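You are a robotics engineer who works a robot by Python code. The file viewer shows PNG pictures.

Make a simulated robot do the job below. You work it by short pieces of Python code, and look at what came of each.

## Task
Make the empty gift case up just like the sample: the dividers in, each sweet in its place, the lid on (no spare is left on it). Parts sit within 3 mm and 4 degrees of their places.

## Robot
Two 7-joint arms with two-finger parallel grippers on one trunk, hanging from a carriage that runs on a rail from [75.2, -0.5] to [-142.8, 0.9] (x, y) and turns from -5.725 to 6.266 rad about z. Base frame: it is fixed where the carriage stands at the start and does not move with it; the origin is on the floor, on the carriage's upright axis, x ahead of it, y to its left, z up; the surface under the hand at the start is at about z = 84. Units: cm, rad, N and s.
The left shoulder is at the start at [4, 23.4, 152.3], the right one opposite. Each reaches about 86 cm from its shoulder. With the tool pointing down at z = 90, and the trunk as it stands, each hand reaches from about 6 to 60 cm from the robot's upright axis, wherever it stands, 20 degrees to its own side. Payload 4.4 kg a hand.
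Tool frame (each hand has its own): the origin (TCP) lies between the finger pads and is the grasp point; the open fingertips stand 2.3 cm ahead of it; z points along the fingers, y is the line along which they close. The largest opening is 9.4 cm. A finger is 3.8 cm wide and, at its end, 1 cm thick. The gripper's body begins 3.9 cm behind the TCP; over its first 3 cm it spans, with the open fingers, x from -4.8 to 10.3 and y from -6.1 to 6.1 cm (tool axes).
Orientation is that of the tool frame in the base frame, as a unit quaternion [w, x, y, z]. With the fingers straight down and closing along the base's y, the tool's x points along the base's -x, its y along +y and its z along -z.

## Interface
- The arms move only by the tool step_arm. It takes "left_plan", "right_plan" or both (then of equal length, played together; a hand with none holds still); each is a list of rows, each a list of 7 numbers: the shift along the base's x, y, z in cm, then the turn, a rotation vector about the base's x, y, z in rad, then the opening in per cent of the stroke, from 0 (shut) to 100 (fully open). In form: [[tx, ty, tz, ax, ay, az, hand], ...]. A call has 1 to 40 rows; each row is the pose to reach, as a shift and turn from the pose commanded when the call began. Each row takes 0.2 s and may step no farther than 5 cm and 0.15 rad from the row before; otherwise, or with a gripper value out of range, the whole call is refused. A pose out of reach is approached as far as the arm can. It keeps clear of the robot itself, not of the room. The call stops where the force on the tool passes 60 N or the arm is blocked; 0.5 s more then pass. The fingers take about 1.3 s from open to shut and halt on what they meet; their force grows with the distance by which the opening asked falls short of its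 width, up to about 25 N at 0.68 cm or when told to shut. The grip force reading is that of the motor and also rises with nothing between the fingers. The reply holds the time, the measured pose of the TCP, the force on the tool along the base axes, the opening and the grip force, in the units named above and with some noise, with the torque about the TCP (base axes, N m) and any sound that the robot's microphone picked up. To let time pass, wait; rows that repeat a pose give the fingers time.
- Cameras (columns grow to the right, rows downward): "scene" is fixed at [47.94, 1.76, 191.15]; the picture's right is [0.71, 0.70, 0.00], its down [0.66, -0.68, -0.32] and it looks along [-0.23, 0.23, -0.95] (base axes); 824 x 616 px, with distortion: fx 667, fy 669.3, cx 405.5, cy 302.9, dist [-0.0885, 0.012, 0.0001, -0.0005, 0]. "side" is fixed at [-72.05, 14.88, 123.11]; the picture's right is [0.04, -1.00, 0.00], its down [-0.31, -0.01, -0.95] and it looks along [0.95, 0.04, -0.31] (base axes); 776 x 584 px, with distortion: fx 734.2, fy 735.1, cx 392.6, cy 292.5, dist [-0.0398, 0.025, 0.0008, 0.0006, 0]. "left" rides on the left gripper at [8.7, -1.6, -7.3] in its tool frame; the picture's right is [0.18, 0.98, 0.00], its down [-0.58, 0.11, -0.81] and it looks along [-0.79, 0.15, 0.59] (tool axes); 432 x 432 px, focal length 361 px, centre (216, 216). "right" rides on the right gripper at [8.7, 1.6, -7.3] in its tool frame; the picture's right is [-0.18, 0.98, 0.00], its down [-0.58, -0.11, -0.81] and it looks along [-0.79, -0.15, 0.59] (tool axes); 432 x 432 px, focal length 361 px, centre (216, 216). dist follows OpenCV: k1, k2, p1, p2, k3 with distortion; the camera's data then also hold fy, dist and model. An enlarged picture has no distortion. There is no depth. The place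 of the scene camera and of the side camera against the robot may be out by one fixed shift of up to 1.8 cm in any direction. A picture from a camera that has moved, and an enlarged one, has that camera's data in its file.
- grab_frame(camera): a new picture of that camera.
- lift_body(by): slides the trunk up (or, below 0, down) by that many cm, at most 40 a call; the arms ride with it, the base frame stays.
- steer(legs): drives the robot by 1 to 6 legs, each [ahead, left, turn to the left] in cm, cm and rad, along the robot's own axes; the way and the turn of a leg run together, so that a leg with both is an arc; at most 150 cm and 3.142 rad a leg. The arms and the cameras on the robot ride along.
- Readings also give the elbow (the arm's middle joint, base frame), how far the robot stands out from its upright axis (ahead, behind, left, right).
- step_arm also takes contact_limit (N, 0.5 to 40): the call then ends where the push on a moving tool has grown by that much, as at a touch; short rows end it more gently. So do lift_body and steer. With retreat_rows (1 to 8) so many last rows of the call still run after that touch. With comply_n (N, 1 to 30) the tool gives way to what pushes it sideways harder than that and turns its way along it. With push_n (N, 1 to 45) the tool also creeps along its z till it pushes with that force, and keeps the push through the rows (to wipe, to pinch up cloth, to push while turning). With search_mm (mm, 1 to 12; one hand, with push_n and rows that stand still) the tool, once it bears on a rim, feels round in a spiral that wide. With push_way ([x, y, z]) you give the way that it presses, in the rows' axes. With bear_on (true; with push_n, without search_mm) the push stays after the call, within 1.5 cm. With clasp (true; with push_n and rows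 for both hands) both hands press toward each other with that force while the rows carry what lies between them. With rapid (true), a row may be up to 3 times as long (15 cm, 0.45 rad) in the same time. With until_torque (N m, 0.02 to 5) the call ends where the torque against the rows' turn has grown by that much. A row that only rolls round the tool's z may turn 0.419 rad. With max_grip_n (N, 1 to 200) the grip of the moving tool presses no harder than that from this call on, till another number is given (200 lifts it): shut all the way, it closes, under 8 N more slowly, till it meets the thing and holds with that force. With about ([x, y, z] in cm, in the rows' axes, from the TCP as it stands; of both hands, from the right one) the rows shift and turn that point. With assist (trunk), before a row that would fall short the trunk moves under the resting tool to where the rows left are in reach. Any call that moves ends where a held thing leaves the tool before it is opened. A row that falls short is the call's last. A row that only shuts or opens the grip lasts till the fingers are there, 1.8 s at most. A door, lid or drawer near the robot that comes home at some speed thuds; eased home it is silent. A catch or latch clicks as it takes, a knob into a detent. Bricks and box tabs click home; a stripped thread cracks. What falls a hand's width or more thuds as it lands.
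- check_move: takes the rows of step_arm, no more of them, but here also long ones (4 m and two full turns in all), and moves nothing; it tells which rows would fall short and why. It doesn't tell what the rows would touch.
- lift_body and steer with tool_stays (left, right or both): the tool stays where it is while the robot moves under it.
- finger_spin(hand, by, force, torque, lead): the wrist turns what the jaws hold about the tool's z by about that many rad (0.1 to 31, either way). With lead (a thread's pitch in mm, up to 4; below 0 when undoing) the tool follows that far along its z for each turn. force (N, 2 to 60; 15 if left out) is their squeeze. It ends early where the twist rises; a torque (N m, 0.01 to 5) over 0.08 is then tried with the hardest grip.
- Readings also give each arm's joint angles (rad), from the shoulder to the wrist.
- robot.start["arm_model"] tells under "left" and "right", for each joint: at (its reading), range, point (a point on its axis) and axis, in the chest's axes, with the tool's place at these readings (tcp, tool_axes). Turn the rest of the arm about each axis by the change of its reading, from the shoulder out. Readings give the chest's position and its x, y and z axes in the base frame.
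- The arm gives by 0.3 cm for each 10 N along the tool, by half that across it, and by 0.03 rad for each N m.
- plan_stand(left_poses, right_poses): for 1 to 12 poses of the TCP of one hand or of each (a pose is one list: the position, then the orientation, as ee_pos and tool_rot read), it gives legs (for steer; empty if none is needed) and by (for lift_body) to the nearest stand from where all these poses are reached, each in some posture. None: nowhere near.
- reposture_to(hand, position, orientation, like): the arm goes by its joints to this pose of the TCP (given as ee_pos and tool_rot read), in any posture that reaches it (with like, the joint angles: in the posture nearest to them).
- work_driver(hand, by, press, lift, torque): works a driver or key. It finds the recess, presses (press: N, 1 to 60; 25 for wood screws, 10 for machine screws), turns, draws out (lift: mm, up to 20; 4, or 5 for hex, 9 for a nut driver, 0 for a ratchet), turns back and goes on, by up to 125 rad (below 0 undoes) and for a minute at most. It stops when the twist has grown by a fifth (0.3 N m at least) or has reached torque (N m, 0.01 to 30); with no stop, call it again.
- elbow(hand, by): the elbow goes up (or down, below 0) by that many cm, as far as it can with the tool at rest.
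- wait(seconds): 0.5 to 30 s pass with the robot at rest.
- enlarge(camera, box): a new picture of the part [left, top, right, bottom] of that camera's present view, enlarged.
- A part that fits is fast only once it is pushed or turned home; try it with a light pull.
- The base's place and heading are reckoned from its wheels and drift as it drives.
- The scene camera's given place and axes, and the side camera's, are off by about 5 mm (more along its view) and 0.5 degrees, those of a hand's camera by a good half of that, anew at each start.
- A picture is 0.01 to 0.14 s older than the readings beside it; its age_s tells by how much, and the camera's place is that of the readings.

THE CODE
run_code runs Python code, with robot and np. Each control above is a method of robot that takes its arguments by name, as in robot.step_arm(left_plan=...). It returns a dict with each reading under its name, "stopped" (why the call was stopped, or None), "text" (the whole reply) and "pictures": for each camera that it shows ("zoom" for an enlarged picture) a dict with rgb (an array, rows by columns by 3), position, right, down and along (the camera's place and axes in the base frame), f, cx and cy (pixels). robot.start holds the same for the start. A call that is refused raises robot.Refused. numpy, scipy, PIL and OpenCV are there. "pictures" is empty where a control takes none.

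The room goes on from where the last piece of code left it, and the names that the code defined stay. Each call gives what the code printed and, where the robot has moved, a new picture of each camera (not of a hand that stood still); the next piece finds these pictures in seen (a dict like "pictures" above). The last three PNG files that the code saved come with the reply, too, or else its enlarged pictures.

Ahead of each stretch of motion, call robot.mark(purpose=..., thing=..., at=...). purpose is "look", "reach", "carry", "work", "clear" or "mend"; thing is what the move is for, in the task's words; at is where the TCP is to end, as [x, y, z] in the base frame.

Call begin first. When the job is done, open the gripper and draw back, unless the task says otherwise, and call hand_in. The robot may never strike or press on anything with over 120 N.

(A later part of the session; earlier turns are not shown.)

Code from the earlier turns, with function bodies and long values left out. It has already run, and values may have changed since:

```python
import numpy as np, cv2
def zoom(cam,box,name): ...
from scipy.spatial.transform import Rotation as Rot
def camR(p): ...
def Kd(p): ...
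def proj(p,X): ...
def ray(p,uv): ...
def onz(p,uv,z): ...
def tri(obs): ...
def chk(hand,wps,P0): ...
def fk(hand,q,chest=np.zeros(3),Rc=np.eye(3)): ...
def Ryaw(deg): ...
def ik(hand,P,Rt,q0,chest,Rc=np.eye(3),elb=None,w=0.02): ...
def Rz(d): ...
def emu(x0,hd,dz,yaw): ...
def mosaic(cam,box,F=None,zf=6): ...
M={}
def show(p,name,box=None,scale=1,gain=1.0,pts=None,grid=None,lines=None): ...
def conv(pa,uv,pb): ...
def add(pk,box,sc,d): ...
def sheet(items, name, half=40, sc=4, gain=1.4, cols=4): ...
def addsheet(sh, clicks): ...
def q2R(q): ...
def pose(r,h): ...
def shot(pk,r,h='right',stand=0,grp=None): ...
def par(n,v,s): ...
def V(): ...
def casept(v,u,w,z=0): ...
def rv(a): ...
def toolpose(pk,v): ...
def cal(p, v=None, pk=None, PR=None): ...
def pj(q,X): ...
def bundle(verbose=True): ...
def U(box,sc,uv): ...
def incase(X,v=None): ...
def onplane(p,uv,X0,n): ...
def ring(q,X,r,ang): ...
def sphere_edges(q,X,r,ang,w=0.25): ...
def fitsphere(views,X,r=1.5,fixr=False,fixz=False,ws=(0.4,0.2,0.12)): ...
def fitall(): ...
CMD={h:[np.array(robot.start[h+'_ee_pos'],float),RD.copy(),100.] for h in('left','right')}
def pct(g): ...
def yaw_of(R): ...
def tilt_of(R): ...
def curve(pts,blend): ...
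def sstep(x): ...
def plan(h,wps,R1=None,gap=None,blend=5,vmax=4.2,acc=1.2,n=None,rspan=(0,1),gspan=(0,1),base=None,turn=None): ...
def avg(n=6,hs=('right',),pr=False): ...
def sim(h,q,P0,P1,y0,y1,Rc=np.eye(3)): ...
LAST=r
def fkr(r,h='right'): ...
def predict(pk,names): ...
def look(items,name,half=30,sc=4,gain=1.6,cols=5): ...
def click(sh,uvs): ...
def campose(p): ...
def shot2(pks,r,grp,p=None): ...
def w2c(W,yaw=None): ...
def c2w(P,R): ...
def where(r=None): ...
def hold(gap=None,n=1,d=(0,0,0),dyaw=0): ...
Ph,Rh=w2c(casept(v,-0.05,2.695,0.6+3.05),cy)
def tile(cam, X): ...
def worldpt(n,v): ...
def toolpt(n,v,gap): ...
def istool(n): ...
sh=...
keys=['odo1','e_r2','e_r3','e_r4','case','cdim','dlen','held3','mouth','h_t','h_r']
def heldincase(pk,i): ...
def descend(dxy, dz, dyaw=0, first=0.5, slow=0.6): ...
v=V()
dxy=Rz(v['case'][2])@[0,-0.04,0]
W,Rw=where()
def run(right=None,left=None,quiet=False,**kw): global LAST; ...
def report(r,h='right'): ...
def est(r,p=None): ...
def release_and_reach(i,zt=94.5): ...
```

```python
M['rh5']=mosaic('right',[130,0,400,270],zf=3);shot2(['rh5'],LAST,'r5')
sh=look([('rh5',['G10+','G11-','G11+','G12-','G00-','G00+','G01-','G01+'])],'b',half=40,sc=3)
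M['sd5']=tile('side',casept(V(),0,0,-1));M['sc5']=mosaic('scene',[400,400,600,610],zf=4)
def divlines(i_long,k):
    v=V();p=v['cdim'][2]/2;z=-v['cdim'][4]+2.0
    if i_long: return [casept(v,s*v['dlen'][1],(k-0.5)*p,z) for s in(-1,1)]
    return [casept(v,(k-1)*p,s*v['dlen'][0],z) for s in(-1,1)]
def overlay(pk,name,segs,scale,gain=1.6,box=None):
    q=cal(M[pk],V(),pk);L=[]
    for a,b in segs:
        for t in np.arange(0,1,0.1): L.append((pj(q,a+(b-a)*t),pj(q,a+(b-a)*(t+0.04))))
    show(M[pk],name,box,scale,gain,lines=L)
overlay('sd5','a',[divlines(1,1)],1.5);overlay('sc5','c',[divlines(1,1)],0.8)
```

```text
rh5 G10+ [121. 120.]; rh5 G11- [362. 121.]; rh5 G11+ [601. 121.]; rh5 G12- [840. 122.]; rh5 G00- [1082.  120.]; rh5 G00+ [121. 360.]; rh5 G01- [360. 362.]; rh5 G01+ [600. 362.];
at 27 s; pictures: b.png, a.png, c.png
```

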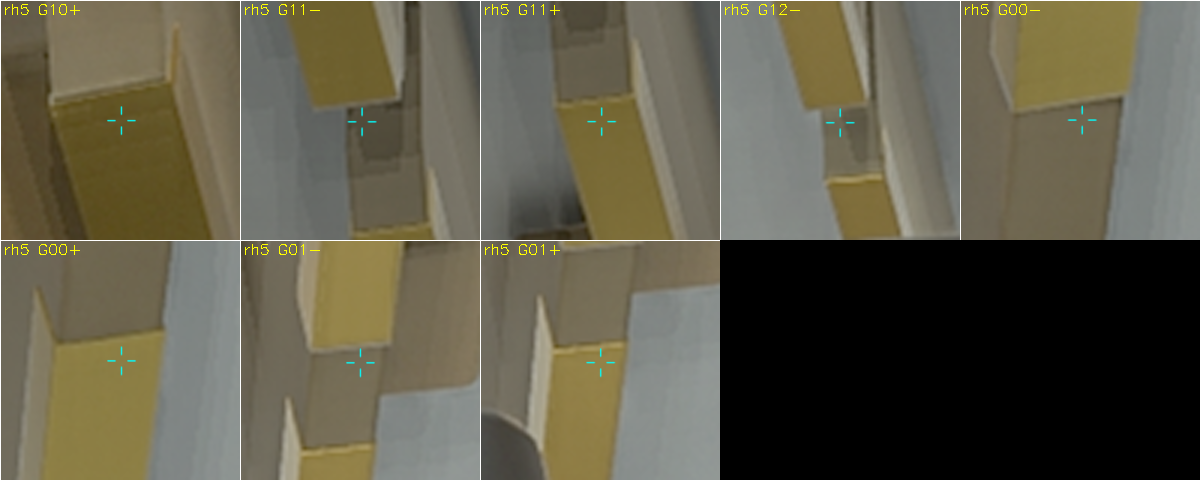

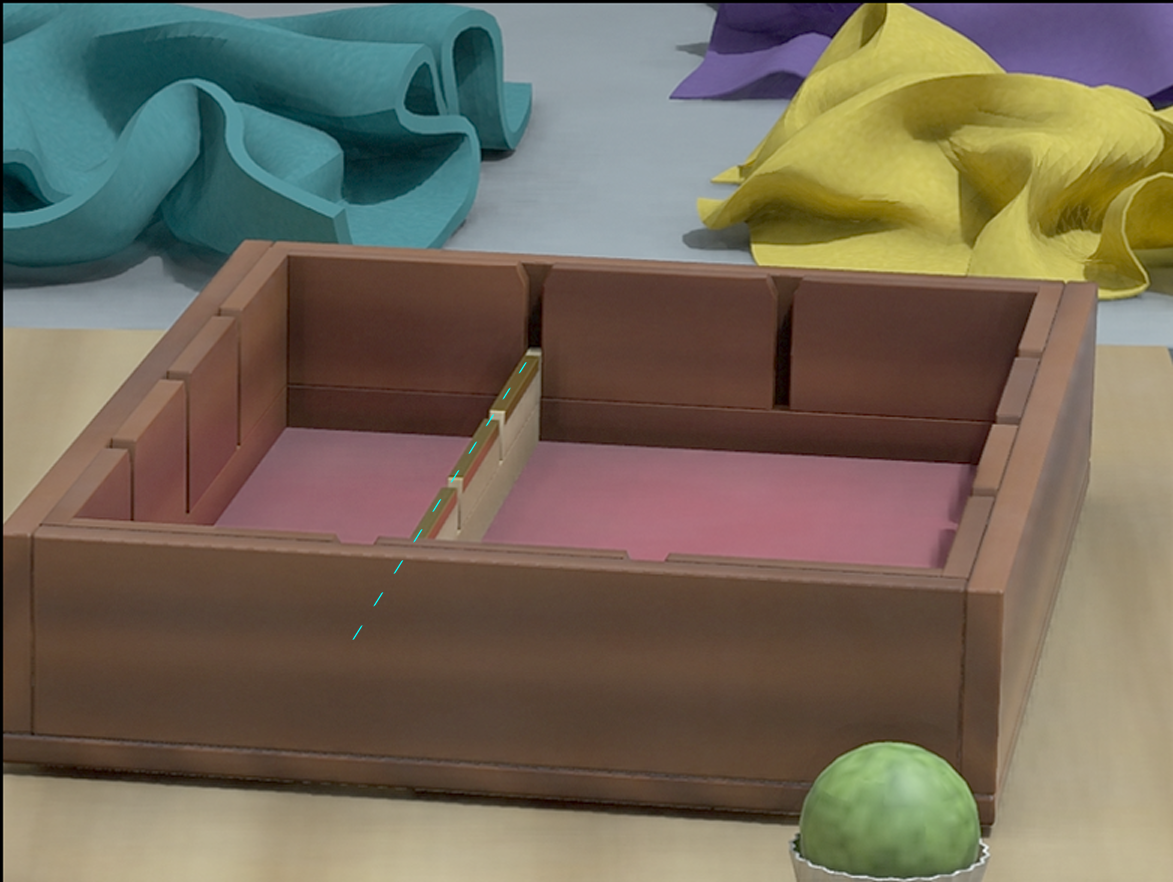

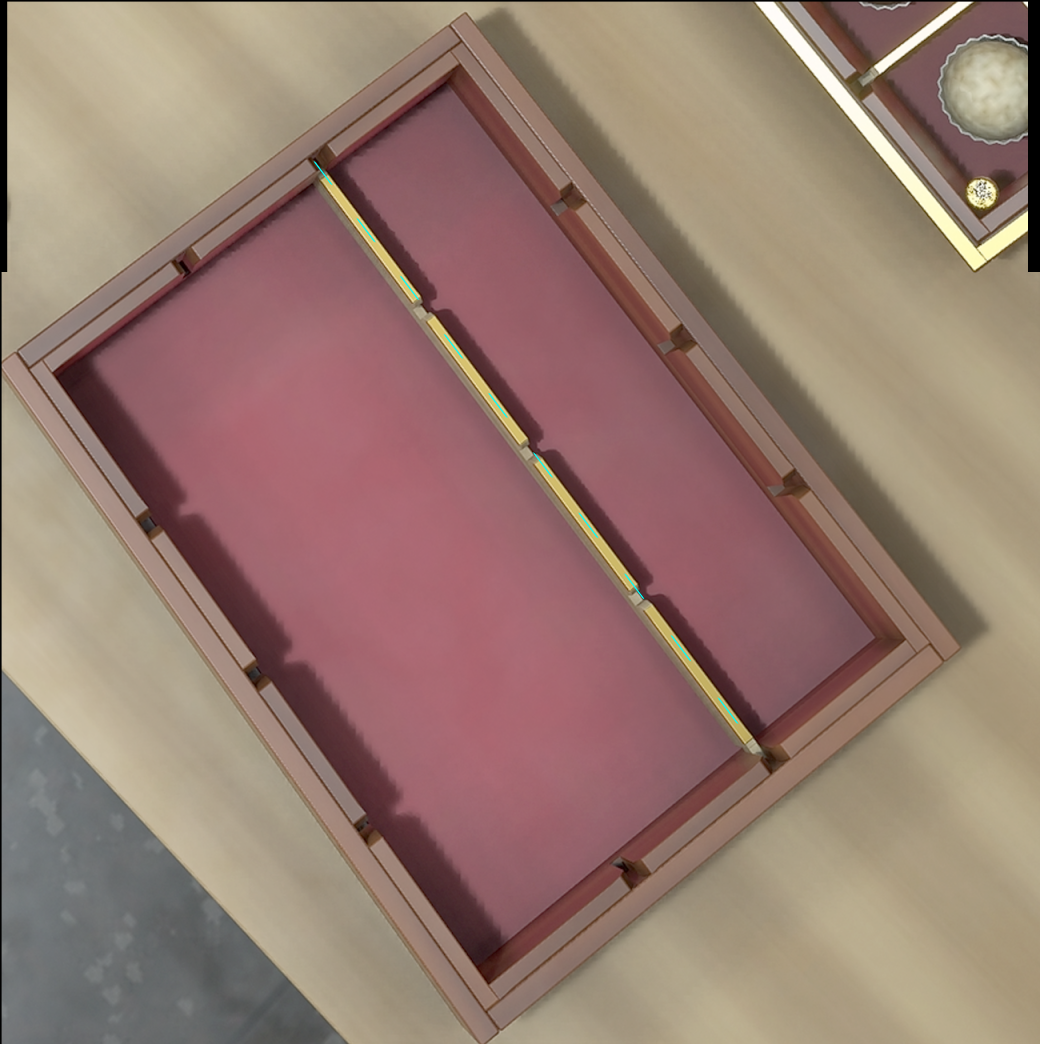

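```python
click(sh,[(111,93),(357,104),(595,99),(836,106),(1069,104),(110,338),(351,349),(589,349)])
bundle(['e_r5','D1','odo1'])
def intool(pk,i):
    v=V();Pt,Rt=toolpose(pk,v);E=[Rt.T@(worldpt('D%d%s'%(i,e),v)-Pt) for e in 'nf']
    print('in tool',E,'tilt',tilt_of(Rt));return E,Rt
def grip_and_carry(i,pk,u,w,yaw):
    E,Rt=intool(pk,i);mid=(E[0]+E[1])/2;dy=-np.degrees((E[0][1]-E[1][1])/(E[0][0]-E[1][0]))
    assert abs(mid[1])<0.3 and abs(dy)<0.8
    d=Rt@[0,mid[1],0]
    robot.mark(purpose='reach',thing='long divider' if i%2 else 'short divider',at=(CMD['right'][0]+d).tolist())
    r=run(hold(1.5,1,d,dy*0.5)+hold(0,2,d,dy*0.5))
    assert 0.15<r['right_finger_gap']<0.4
    par('held%d'%i,[mid[0],0,mid[2],0,-(E[0][2]-E[1][2])/(E[0][0]-E[1][0])],[0.08,0.015,0.06,0.001,0.004])
    v=V();Rw=Ryaw(v['case'][2]+yaw)
    Ph,Rh=w2c(casept(v,u,w,0.6+2+mid[2])-Rw@[mid[0],0,0],v['case'][2]+yaw);P0=CMD['right'][0]
    robot.mark(purpose='carry',thing='long divider' if i%2 else 'short divider',at=Ph.tolist())
    return P0,Ph,Rh
P0,Ph,Rh=grip_and_carry(1,'rh5',0,-2.695,0)
# the far end passes the sample, so swing out toward -y first
rows=plan('right',[[P0[0],P0[1],97],[27,24,97],[Ph[0],Ph[1],96.5],Ph],Rh,blend=[(5,5),(9,12),(7,3)],vmax=3.8,acc=0.7,rspan=(0.2,0.85));print(len(rows));print((np.array(rows)[:,:3]+P0).round(1).T)
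r=run(rows);where();
v=V()
M['sc6n']=tile('scene',casept(v,-9,-2.7,2));M['sc6f']=tile('scene',casept(v,9,-2.7,2));M['sd6']=tile('side',casept(v,0,-2.7,4.5))
M['rh6']=mosaic('right',[0,0,432,280],zf=3)
shot2(['sc6n','sc6f','sd6','rh6'],LAST,'r6')
sh=look([('sc6n',['H1n']),('sc6f',['H1f']),('sd6',['H1n','H1N','sB','sC','sD']),('rh6',['H1g','Kp2-','Kp2+','Km1-','Km1+','Km2-','Km2+','Ifp','Ffp','Ifm','Ffm'])],'b',half=40,sc=3)
```

```text
rms mm 0.1450802184778753 worst [('sd0R', 'tMf', array([0. , 0.8])), ('sd0R', 'tMn', array([-0.5, -0.4])), ('rh3', 'tPn', array([-0.3,  0.5])), ('sc0', 'Inm', array([-0.5,  0.1])), ('sc1', 'Cnm', array([ 0.1, -0.4])), ('rh2', 'D0f', array([-0.2,  0.4]))]
D1 [18.6533 41.7176 -1.1859] +- [0.0994 0.0491 0.1175]
odo1 [-0.0088 -0.0005 -0.0002] +- [0.077  0.0766 0.0018]
e_r5 [ 0.0193  0.0123  0.0433 -0.     -0.0001  0.0001] +- [0.0306 0.0265 0.0306 0.001  0.001  0.0009]
in tool [array([11.121, -0.015,  1.036]), array([-11.289,  -0.007,   1.052])] tilt [ 0.037 -0.14 ]
t 28.4 P [18.62 41.64 87.85] yaw -1.26 gap 0.25 grip 25.1 F [-0.1, 0.4, 0.5] M [0.01, -0.02, 0.0] elb [32.34, 15.5, 117.69] q [ 0.26  0.3  -0.72  1.2   0.42 -1.23  2.12]
21
[[18.7 18.7 18.7 18.8 19.6 21.1 22.7 24.4 26.5 29.1 32.  35.1 38.3 41.6 44.9 48.2 50.9 53.  54.  54.1 54.1]
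 [41.7 41.7 41.7 41.4 39.7 36.5 33.2 29.9 27.  24.4 22.1 20.2 18.5 16.8 15.2 13.6 12.3 11.3 10.8 10.7 10.7]
 [88.7 89.9 91.7 94.1 96.4 97.  97.  97.  97.  96.9 96.9 96.8 96.8 96.7 96.7 96.6 96.3 95.5 94.2 93.  92.4]]
t 33.0 P [54.03 10.83 92.11] yaw -8.60 gap 0.24 grip 25.2 F [0.6, -0.5, 0.3] M [-0.03, -0.01, -0.01] elb [56.91, -4.23, 137.27] q [-0.68  1.13 -0.41  1.57  0.88 -0.55  2.05]
world [54.046 10.768 92.236] yaw -8.62 tilt [-0.07  0.04] | est-cmd [-0.05  0.07 -0.12] [0.04 0.07 0.15] | spread [array([-0.02,  0.05, -0.13]), array([ 0.06, -0.02, -0.  ]), array([-0.04, -0.03,  0.13])]
sc6n H1n [121. 120.]; sc6f H1f [361. 120.]; sd6 H1n [602. 120.]; sd6 H1N [841. 122.]; sd6 sB [1080.  121.]; sd6 sC [121. 362.]; sd6 sD [361. 361.]; rh6 H1g [600. 361.]; rh6 Km1- [841. 362.]; rh6 Km1+ [1080.  362.]; rh6 Km2- [122. 602.]; rh6 Km2+ [361. 602.]; rh6 Ffp [600. 602.]; rh6 Ifm [840. 600.]; rh6 Ffm [1082.  600.];
at 33 s; pictures: scene, right, side, b.png
```

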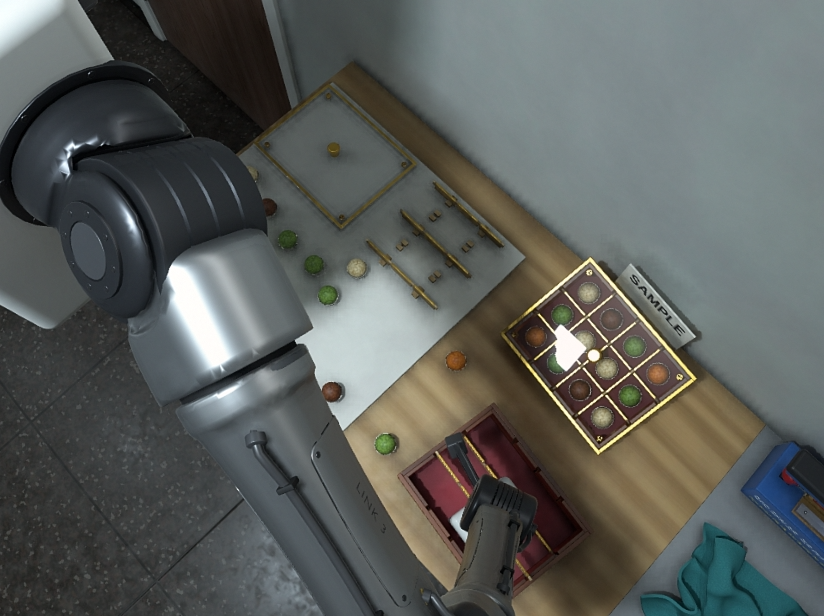

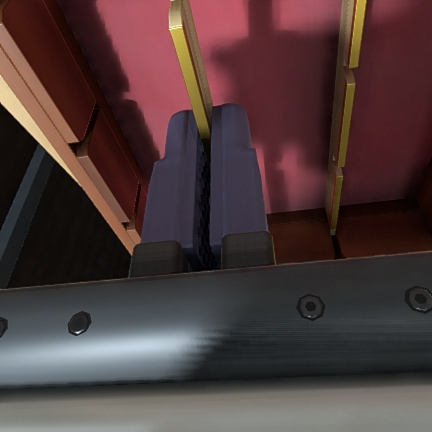

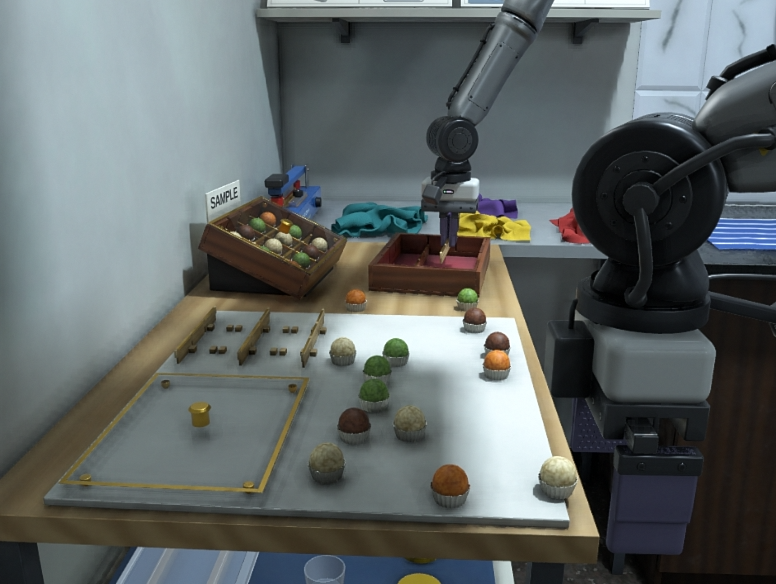

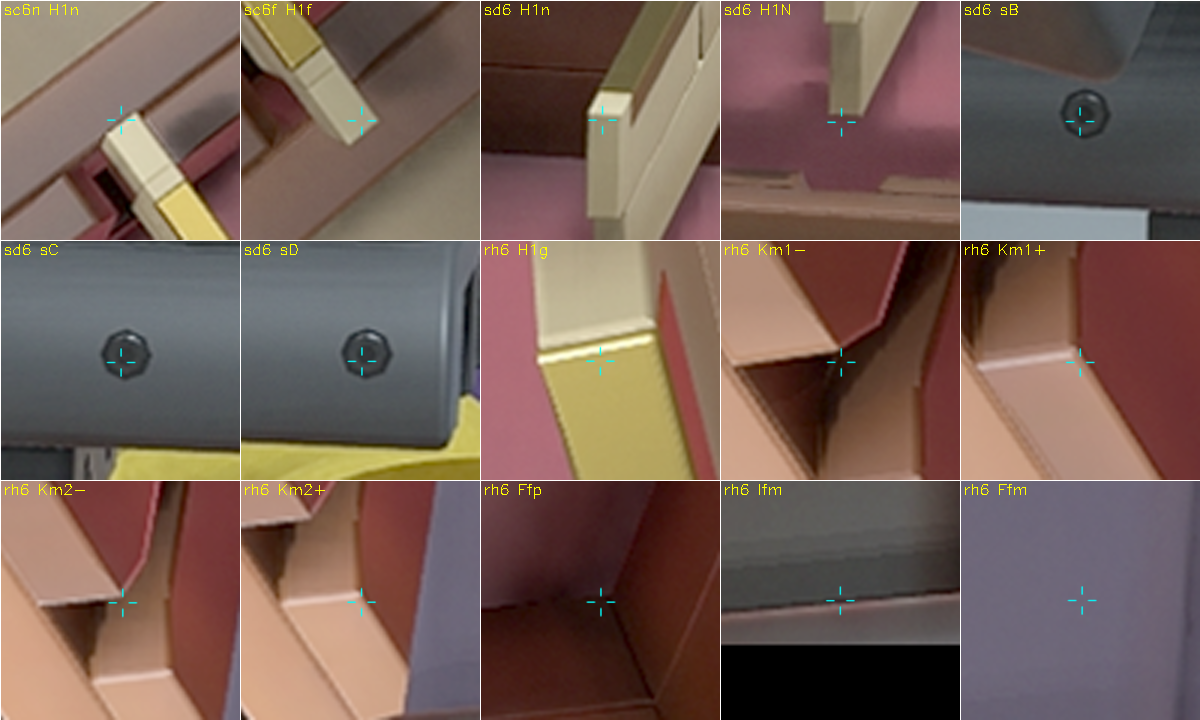

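```python
click(sh,[(120,122),(365,132),(606,115),(846,114),(1085,113),(126,355),(367,354),(596,347),(839,348),(1077,354),(122,596),(360,596),(606,592)])
bundle(['e_r6','held1','case'])
def insert(pk,i,u,w):
    E=heldincase(pk,i);mid=(E[0]+E[1])/2;dd=E[1]-E[0]
    ang=(np.degrees(np.arctan2(dd[1],dd[0]))+45)%90-45
    v=V();off=np.array([u-mid[0],w-mid[1],0]);print('corr',off,-ang)
    assert np.linalg.norm(off)<0.4 and abs(ang)<0.8
    dxy=Rz(v['case'][2])@off;dz=mid[2]+1.83+0.13
    robot.mark(purpose='carry',thing='long divider' if i%2 else 'short divider',at=(CMD['right'][0]+dxy-[0,0,dz-0.13]).tolist())
    r=run(descend(dxy,dz,-ang),contact_limit=4);W,Rw=where();print('tcp in case',incase(W),'divider top',incase(W)[2]-v['held%d'%i][2])
insert('rh6',1,0,-2.697)
```

```text
rms mm 0.14578268215774373 worst [('sd0R', 'tMf', array([0.1, 0.8])), ('sd0R', 'tMn', array([-0.5, -0.4])), ('rh3', 'tPn', array([-0.3,  0.5])), ('sc0', 'Inm', array([-0.5,  0.1])), ('sd0', 'Cnp', array([ 0.1, -0.4])), ('rh2', 'D0f', array([-0.2,  0.4]))]
case [54.5685 13.3494 -8.7667 88.7133] +- [0.0758 0.038  0.0954 0.0425]
held1 [-0.0665 -0.0013  1.0321  0.0001 -0.0003] +- [0.0382 0.0112 0.0428 0.0009 0.0033]
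e_r6 [ 0.0326 -0.023   0.0348  0.0007  0.0005 -0.0001] +- [0.0316 0.0276 0.023  0.0009 0.0009 0.0008]
ends in case [-11.227  -2.688   2.543] [11.184 -2.633  2.507] mid [-0.021 -2.66   2.525] tcp [-0.086 -2.66   3.557]
corr [ 0.021 -0.037  0.   ] -0.14160773845320307
t 36.2 P [54.18 10.81 87.83] yaw -8.60 gap 0.24 grip 24.8 F [0.7, 0.6, 0.3] M [0.02, -0.06, -0.06] elb [54.6, -4.34, 132.85] q [-0.55  1.02 -0.48  1.4   0.92 -0.54  1.91]
  >> ["stopped in row 11 (right hand): the force on the tool changed by as much as was asked; the commanded pose now lies on the row's line, as far along as the tool got"]
world [54.172 10.713 87.929] yaw -8.64 tilt [ 0.03 -0.04] | est-cmd [0.06 0.07 0.04] [-0.04 -0.03  0.27] | spread [array([ 0.  ,  0.07, -0.1 ]), array([0.09, 0.01, 0.01]), array([-0.1 , -0.08,  0.09])]
tcp in case [ 0.01  -2.666 -0.784] divider top -1.816418487650819
at 36 s; pictures: scene, right, side
```

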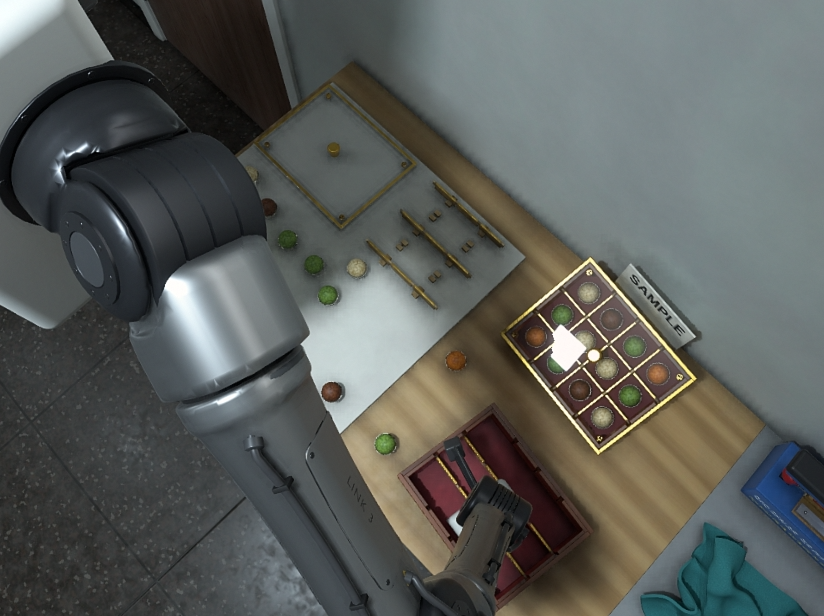

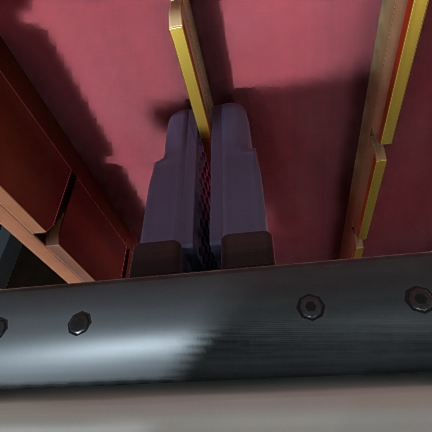

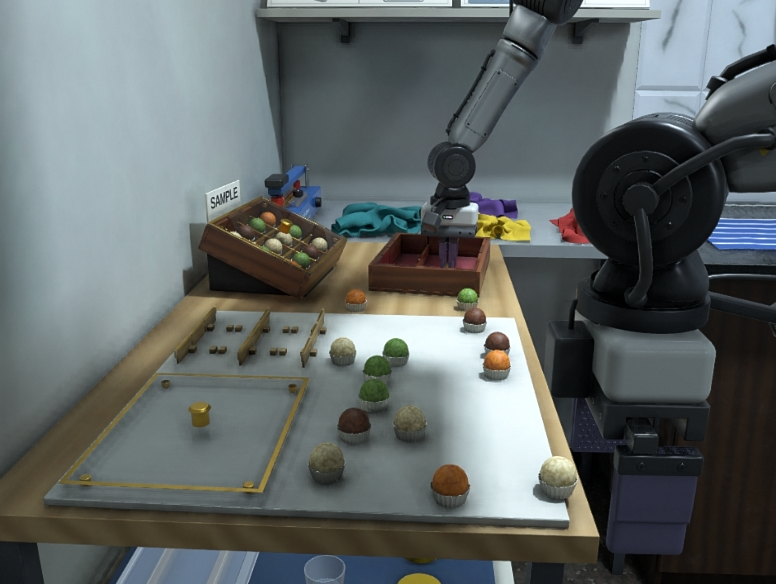

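```python
release_and_reach(4);
M['rh7']=mosaic('right',[130,0,274,270],zf=3);shot2(['rh7'],LAST,'r7')
sh=look([('rh7',['G40-','G40+','G41-','G41+'])],'b',half=40,sc=3)
M['sc7']=mosaic('scene',[400,400,600,610],zf=4)
overlay('sc7','c',[divlines(1,1),divlines(1,0)]+[divlines(0,k) for k in range(3)],0.8)
```

```text
17
t 40.7 P [18.31 29.92 87.89] yaw -1.15 gap 2.62 grip 0.0 F [0.2, 0.1, -0.1] M [0.0, -0.02, 0.0] elb [36.12, 5.68, 116.78] q [-0.02  0.39 -0.7   1.53  0.29 -1.26  2.25]
world [18.341 29.89  87.955] yaw -1.20 tilt [0.19 0.02] | est-cmd [-0.07  0.14 -0.11] [ 0.02 -0.19 -0.06] | spread [array([-0.03,  0.01, -0.06]), array([-0.01,  0.02,  0.04]), array([ 0.04, -0.03,  0.02])]
rh7 G40- [120. 122.]; rh7 G40+ [361. 120.]; rh7 G41- [602. 120.]; rh7 G41+ [842. 120.];
at 41 s; pictures: scene, right, side, b.png, c.png
```

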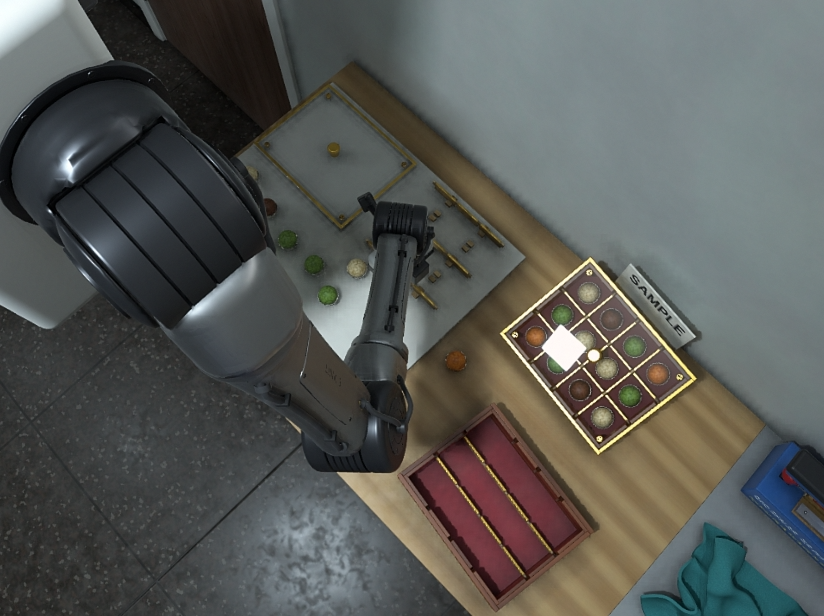

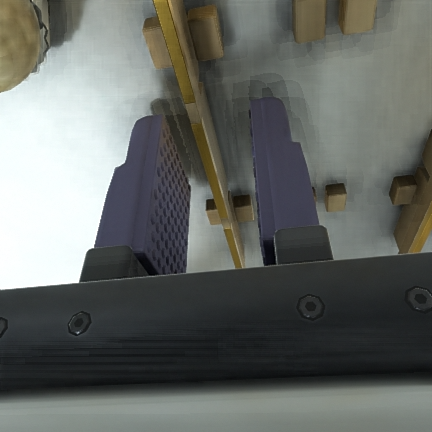

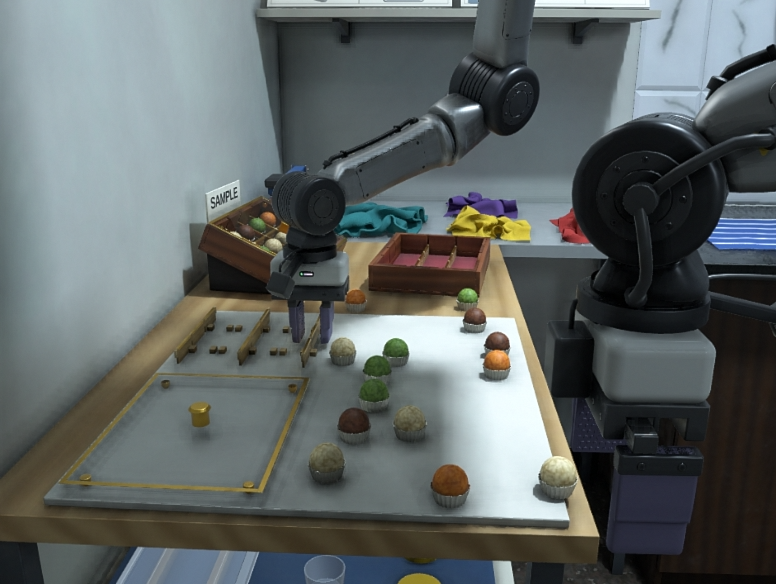

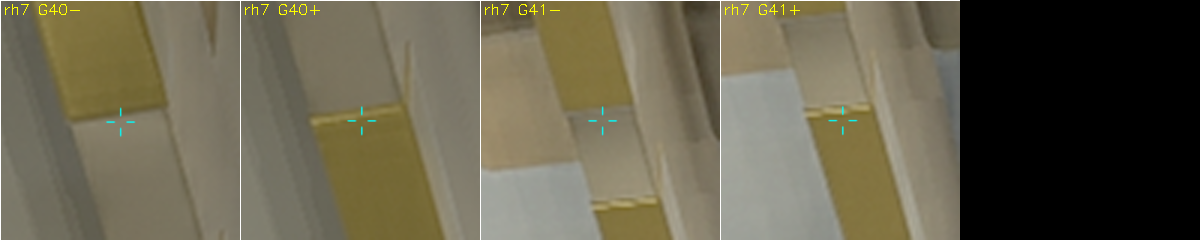

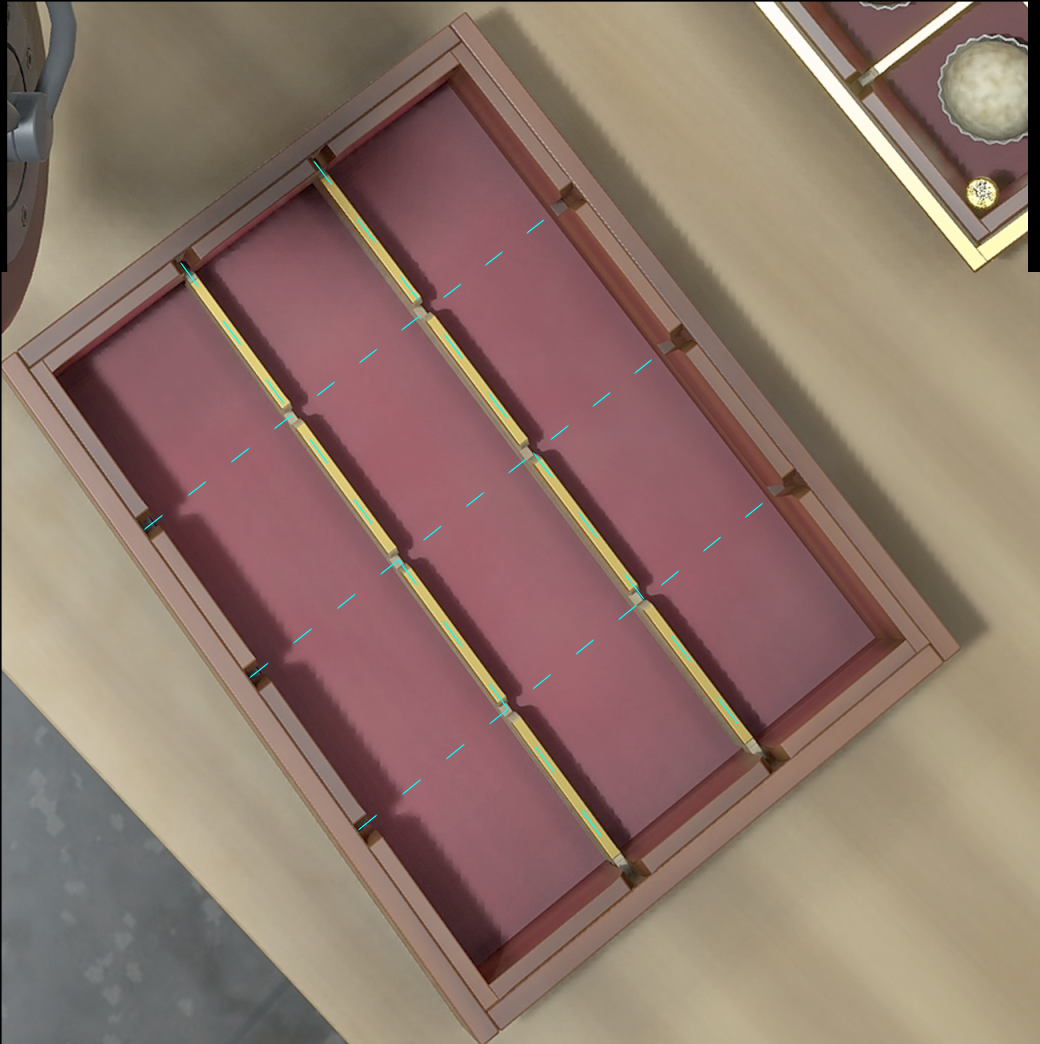

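```python
click(sh,[(117,114),(357,115),(599,111),(837,112)])
bundle(['e_r7','D4','odo1'])
P0,Ph,Rh=grip_and_carry(4,'rh7',5.395,0,90)
rows=plan('right',[[P0[0],P0[1],96.5],[Ph[0],Ph[1],96.5],Ph],Rh,blend=[(5,6),(7,3)],vmax=3.8,acc=0.7,rspan=(0.085,0.98));print(len(rows));print(np.c_[(np.array(rows)[:,:3]+P0),np.degrees(np.array(rows)[:,5])].round(1).T)
r=run(rows);where();
def hoverlook(n,i,u):
    v=V();ks=['sc%dn'%n,'sc%df'%n,'sd%d'%n,'rh%d'%n]
    M[ks[0]]=tile('scene',casept(v,u,-7,2));M[ks[1]]=tile('scene',casept(v,u,7,2));M[ks[2]]=mosaic('side',[365,185,495,270],zf=6)
    M[ks[3]]=mosaic('right',[0,0,432,280],zf=3)
    shot2(ks,LAST,'r%d'%n);H='H%d'%i
    return look([(ks[0],[H+'n']),(ks[1],[H+'f']),(ks[2],[H+'n',H+'f',H+'N',H+'F','hPn','hPf']),(ks[3],[H+'g',H+'G','Kp0-','Kp0+','Kp1-','Kp1+','Kp2-','Kp2+','Kf1-','Kf1+','Kn1-','Kn1+','Ifp','Ffp','Inp','Fnp'])],'b',half=40,sc=3)
sh=hoverlook(8,4,5.4)
```

```text
rms mm 0.14460941621185716 worst [('sd0R', 'tMf', array([0.1, 0.8])), ('sd0R', 'tMn', array([-0.5, -0.4])), ('rh3', 'tPn', array([-0.3,  0.5])), ('sc0', 'Inm', array([-0.5,  0.1])), ('sd0', 'Cnp', array([ 0.1, -0.4])), ('rh2', 'D0f', array([-0.2,  0.4]))]
D4 [18.4183 29.7452 -1.1414] +- [0.0844 0.047  0.1222]
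odo1 [-0.0045 -0.0113 -0.0002] +- [0.0715 0.0742 0.0017]
e_r7 [ 0.0076  0.0089  0.0226  0.     -0.0001  0.    ] +- [0.0305 0.0234 0.031  0.001  0.001  0.001 ]
in tool [array([ 8.429, -0.163,  0.994]), array([-8.559, -0.148,  1.051])] tilt [0.192 0.024]
t 41.8 P [18.4  29.67 87.91] yaw -1.15 gap 0.21 grip 25.3 F [0.0, -0.2, 0.2] M [0.0, -0.03, -0.01] elb [36.01, 5.43, 116.97] q [-0.03  0.4  -0.7   1.53  0.29 -1.26  2.25]
20
[[18.4 18.4 18.4 18.9 20.9 24.1 27.4 30.8 34.1 37.4 40.7 44.  47.3 50.6 54.  56.7 58.8 59.8 59.9 59.9]
 [29.6 29.6 29.6 29.4 28.6 27.3 25.9 24.5 23.1 21.8 20.4 19.  17.7 16.3 14.9 13.8 12.9 12.5 12.5 12.5]
 [88.7 89.9 91.6 94.  95.9 96.5 96.5 96.5 96.5 96.5 96.5 96.5 96.5 96.5 96.5 96.2 95.5 94.1 92.9 92.3]
 [ 0.   0.   0.   1.3  4.7  9.8 15.9 22.6 29.9 37.4 45.1 52.7 59.9 66.6 72.6 77.  79.9 81.7 82.3 82.3]]
t 46.3 P [59.87 12.53 92.2 ] yaw 81.08 gap 0.21 grip 24.1 F [0.3, -0.3, 0.0] M [0.01, -0.01, 0.02] elb [58.6, 2.8, 139.51] q [-0.25  1.29 -0.99  1.39  1.26 -0.33  0.33]
world [59.888 12.463 92.15 ] yaw 81.02 tilt [-0.13 -0.03] | est-cmd [-0.01  0.   -0.18] [-0.03  0.13 -0.22] | spread [array([-0.02,  0.04,  0.05]), array([-0.1 ,  0.01,  0.01]), array([ 0.12, -0.05, -0.06])]
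sc8n H4n [122. 120.]; sc8f H4f [360. 122.]; sd8 H4n [601. 120.]; sd8 H4f [841. 122.]; sd8 H4N [1082.  122.]; sd8 H4F [121. 362.]; sd8 hPn [361. 360.]; sd8 hPf [601. 361.]; rh8 H4g [841. 360.]; rh8 H4G [1082.  360.]; rh8 Kp1- [121. 600.]; rh8 Kp1+ [362. 600.]; rh8 Kp2- [602. 602.]; rh8 Kp2+ [840. 600.]; rh8 Kf1- [1081.  600.]; rh8 Kf1+ [120. 840.]; rh8 Ifp [362. 840.]; rh8 Ffp [600. 842.];
at 46 s; pictures: scene, right, side, b.png
```

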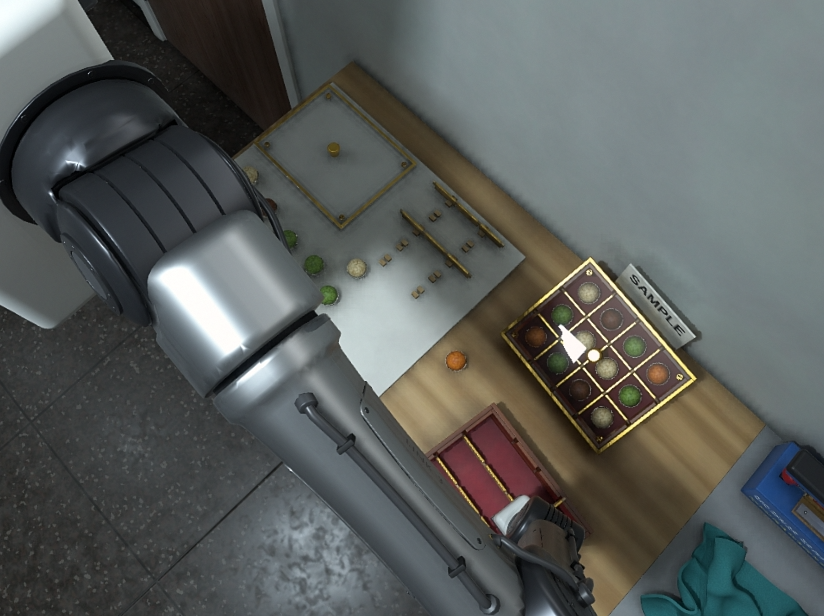

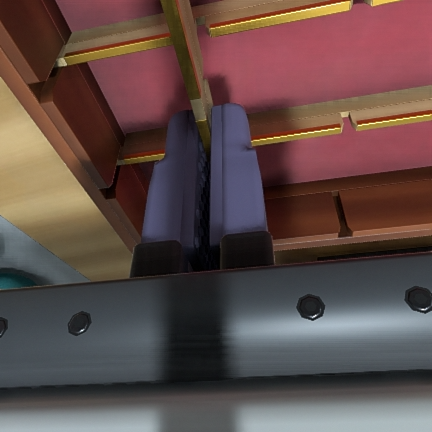

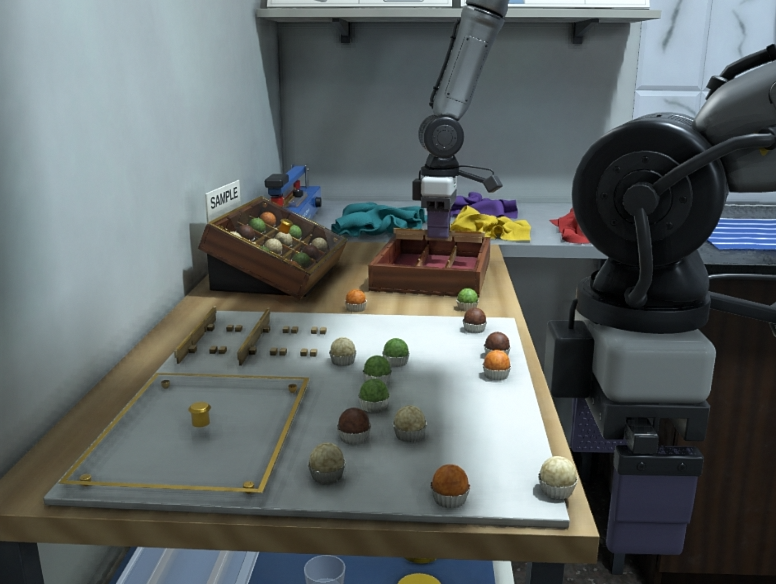

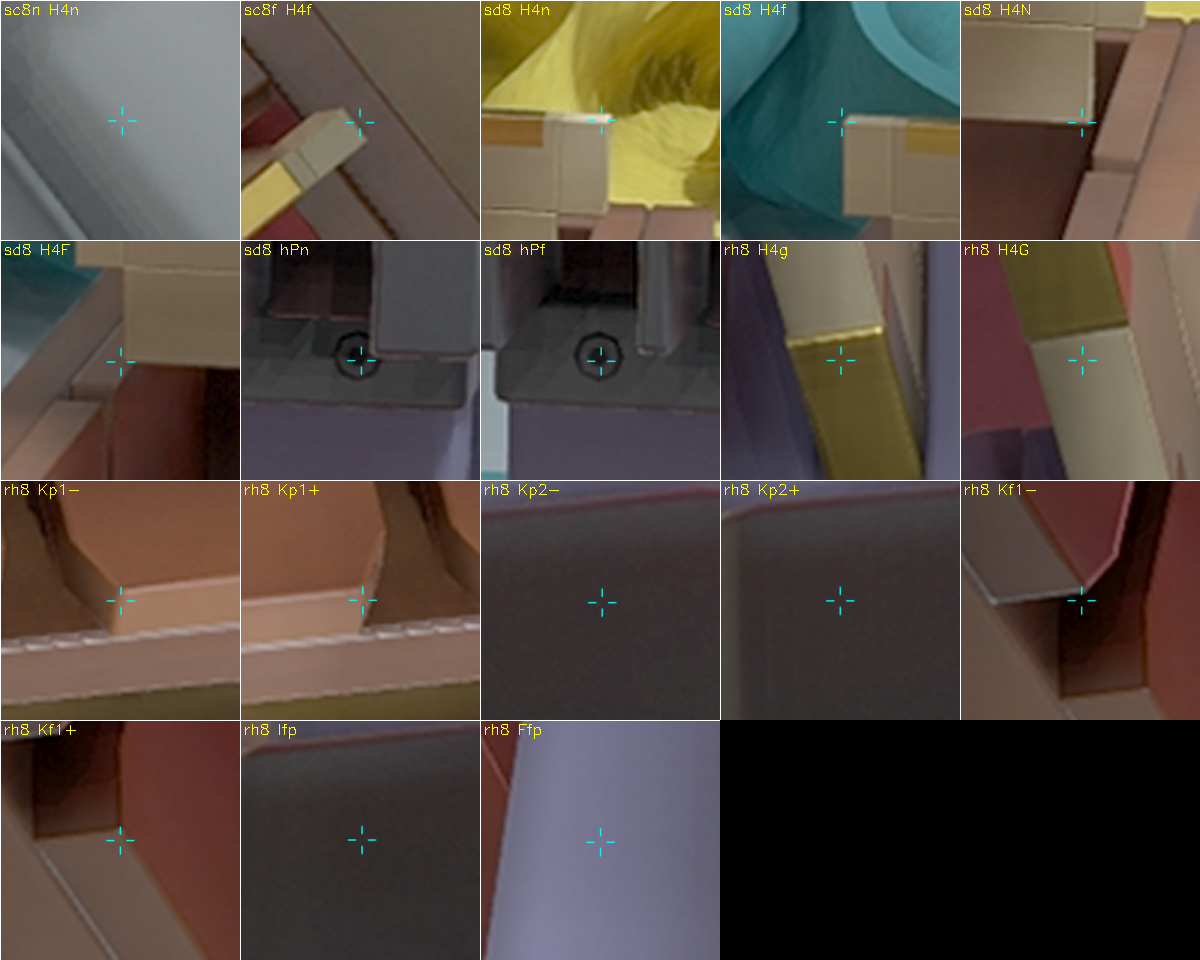

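```python
click(sh,[(356,123),(612,117),(844,116),(358,356),(598,356),(836,337),(1080,337),(120,591),(366,591),(1085,593),(121,829)])
bundle(['e_r8','held4','case','hs'])
insert('rh8',4,5.39,0)
```

```text
rms mm 0.14383047207930671 worst [('sd0R', 'tMf', array([0. , 0.8])), ('sd0R', 'tMn', array([-0.5, -0.4])), ('rh3', 'tPn', array([-0.3,  0.5])), ('sc0', 'Inm', array([-0.5,  0.1])), ('rh2', 'D0f', array([-0.2,  0.4])), ('sd0', 'Cnp', array([ 0.1, -0.4]))]
hs [ 1.004   1.5428 -3.2682] +- [0.0157 0.0311 0.0344]
case [54.5794 13.3422 -8.7767 88.7057] +- [0.0687 0.0372 0.0933 0.037 ]
held4 [ 0.0198  0.0062  1.0169 -0.0002  0.0019] +- [0.022  0.0118 0.0345 0.001  0.0021]
e_r8 [ 0.006   0.0113  0.0334  0.0001 -0.     -0.    ] +- [0.0298 0.0269 0.0234 0.0009 0.001  0.001 ]
ends in case [ 5.356 -8.564  2.485] [5.413 8.444 2.437] mid [ 5.385 -0.06   2.461] tcp [ 5.393 -0.04   3.478]
corr [0.005 0.06  0.   ] 0.19122425109918595
t 49.0 P [59.93 12.71 87.85] yaw 81.24 gap 0.21 grip 25.2 F [1.8, -0.3, -0.2] M [0.0, -0.04, -0.05] elb [56.6, 2.36, 134.94] q [-0.19  1.16 -1.    1.22  1.37 -0.34  0.14]
world [59.856 12.576 87.939] yaw 81.26 tilt [-0.08 -0.04] | est-cmd [-0.06  0.05  0.03] [-0.04  0.08 -0.17] | spread [array([ 0.08,  0.12, -0.09]), array([-0.08,  0.  , -0.05]), array([-0.  , -0.12,  0.14])]
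tcp in case [ 5.332  0.048 -0.767] divider top -1.7840514106316825
at 49 s; pictures: scene, right, side
```

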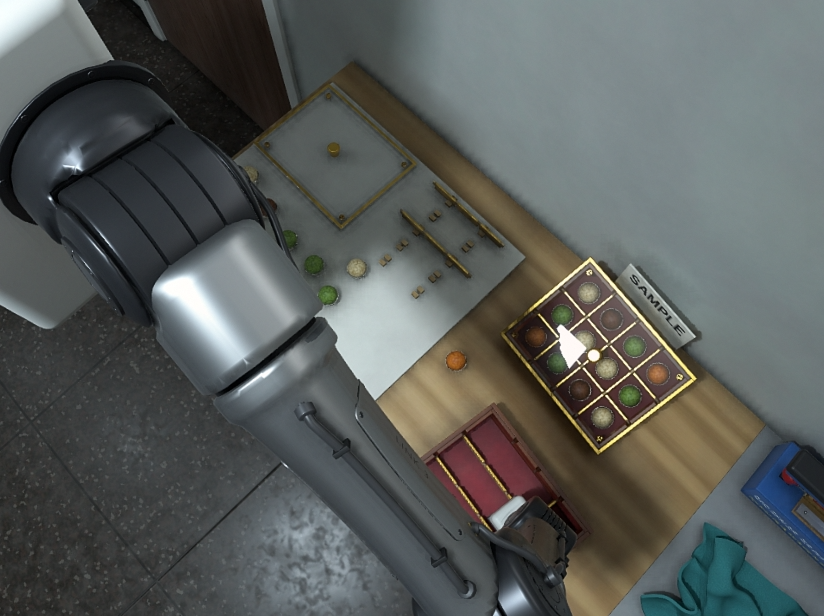

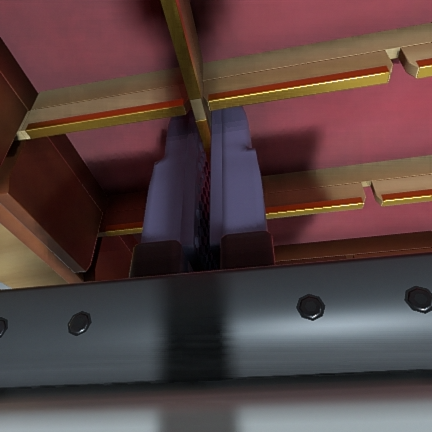

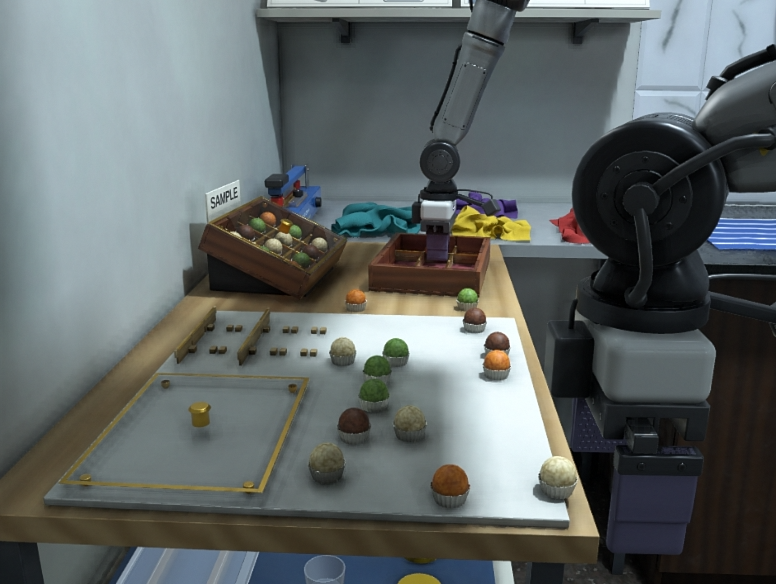

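```python
p=mosaic('right',[140,50,260,170],zf=4);show(p,'a',None,1.5,1.7)
r=robot.wait(seconds=0.5);print(r['right_wrist_force'],r['right_moment'])
```

```text
[0.6, 0.0, -0.1] [0.01, 0.01, -0.03]
at 49 s; pictures: scene, side, a.png
```

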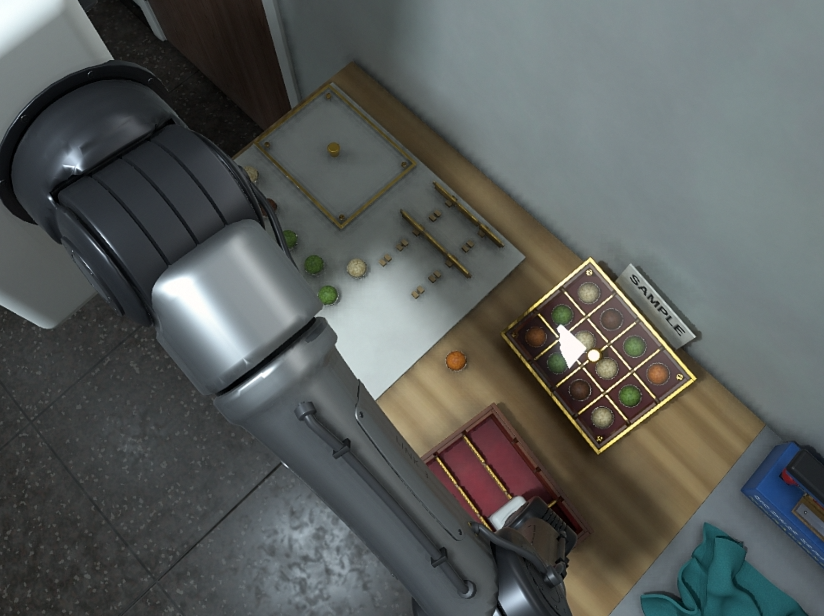

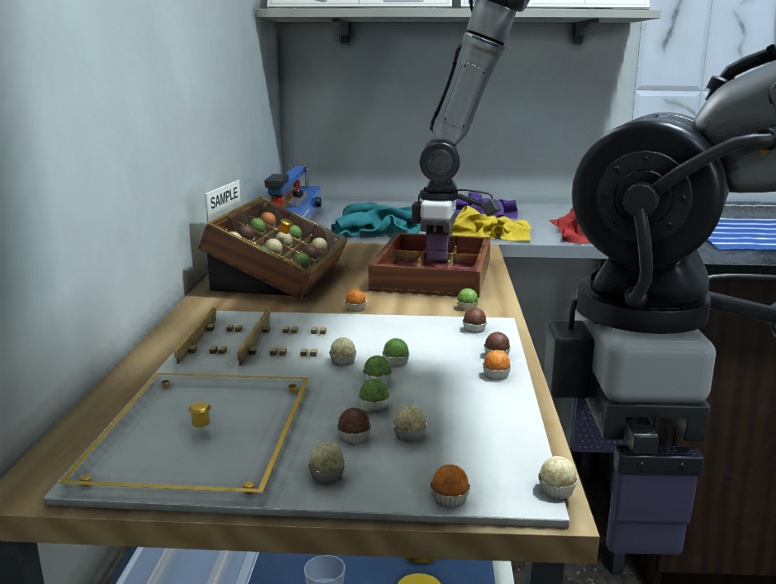

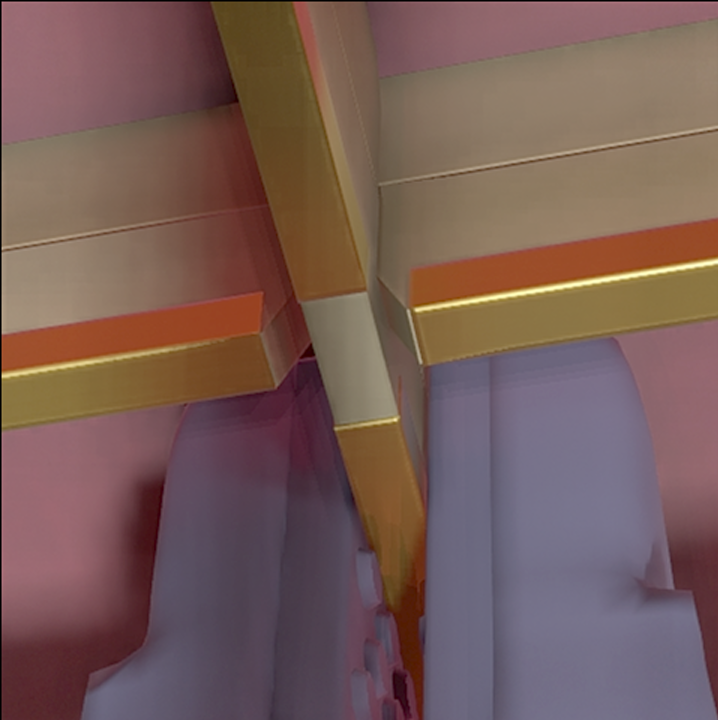

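```python
def release_and_reach(i,zt=94.5):
    v=V();d=v['D%d'%i];Pg,Rg=w2c([d[0],d[1],v['dz'][0]+1.1],d[2]);P0=CMD['right'][0]
    robot.mark(purpose='clear',thing='divider',at=[float(P0[0]),float(P0[1]),float(P0[2])])
    r=run(hold(2.6),quiet=True)
    robot.mark(purpose='reach',thing='short divider',at=Pg.tolist())
    rows=plan('right',[[P0[0],P0[1],zt+1],[Pg[0],Pg[1],zt],Pg],Rg,blend=[(4,6),(6,3)],vmax=4.0,acc=0.8,rspan=(0.085,0.92));print(len(rows))
    r=run(rows);return where()
release_and_reach(2);
M['rh9']=mosaic('right',[130,0,274,270],zf=3);shot2(['rh9'],LAST,'r9')
sh=look([('rh9',['G20-','G20+','G21-','G21+'])],'b',half=40,sc=3)
M['sd9']=tile('side',casept(V(),0,0,-1));overlay('sd9','a',[divlines(0,2)],1.5)
```

```text
19
t 54.4 P [18.21 37.79 87.87] yaw -1.37 gap 2.62 grip 0.0 F [-0.3, 0.0, -0.1] M [-0.02, -0.01, -0.03] elb [33.4, 11.76, 116.88] q [ 0.16  0.33 -0.7   1.32  0.37 -1.25  2.16]
world [18.306 37.774 87.931] yaw -1.26 tilt [ 0.04 -0.12] | est-cmd [-0.28  0.04 -0.12] [-0.12 -0.04 -0.11] | spread [array([-0.09,  0.  , -0.06]), array([-0.02,  0.05,  0.06]), array([ 0.1 , -0.05, -0.  ])]
rh9 G20- [120. 121.]; rh9 G20+ [361. 120.]; rh9 G21- [600. 122.]; rh9 G21+ [842. 120.];
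at 54 s; pictures: scene, right, side, b.png, a.png
```

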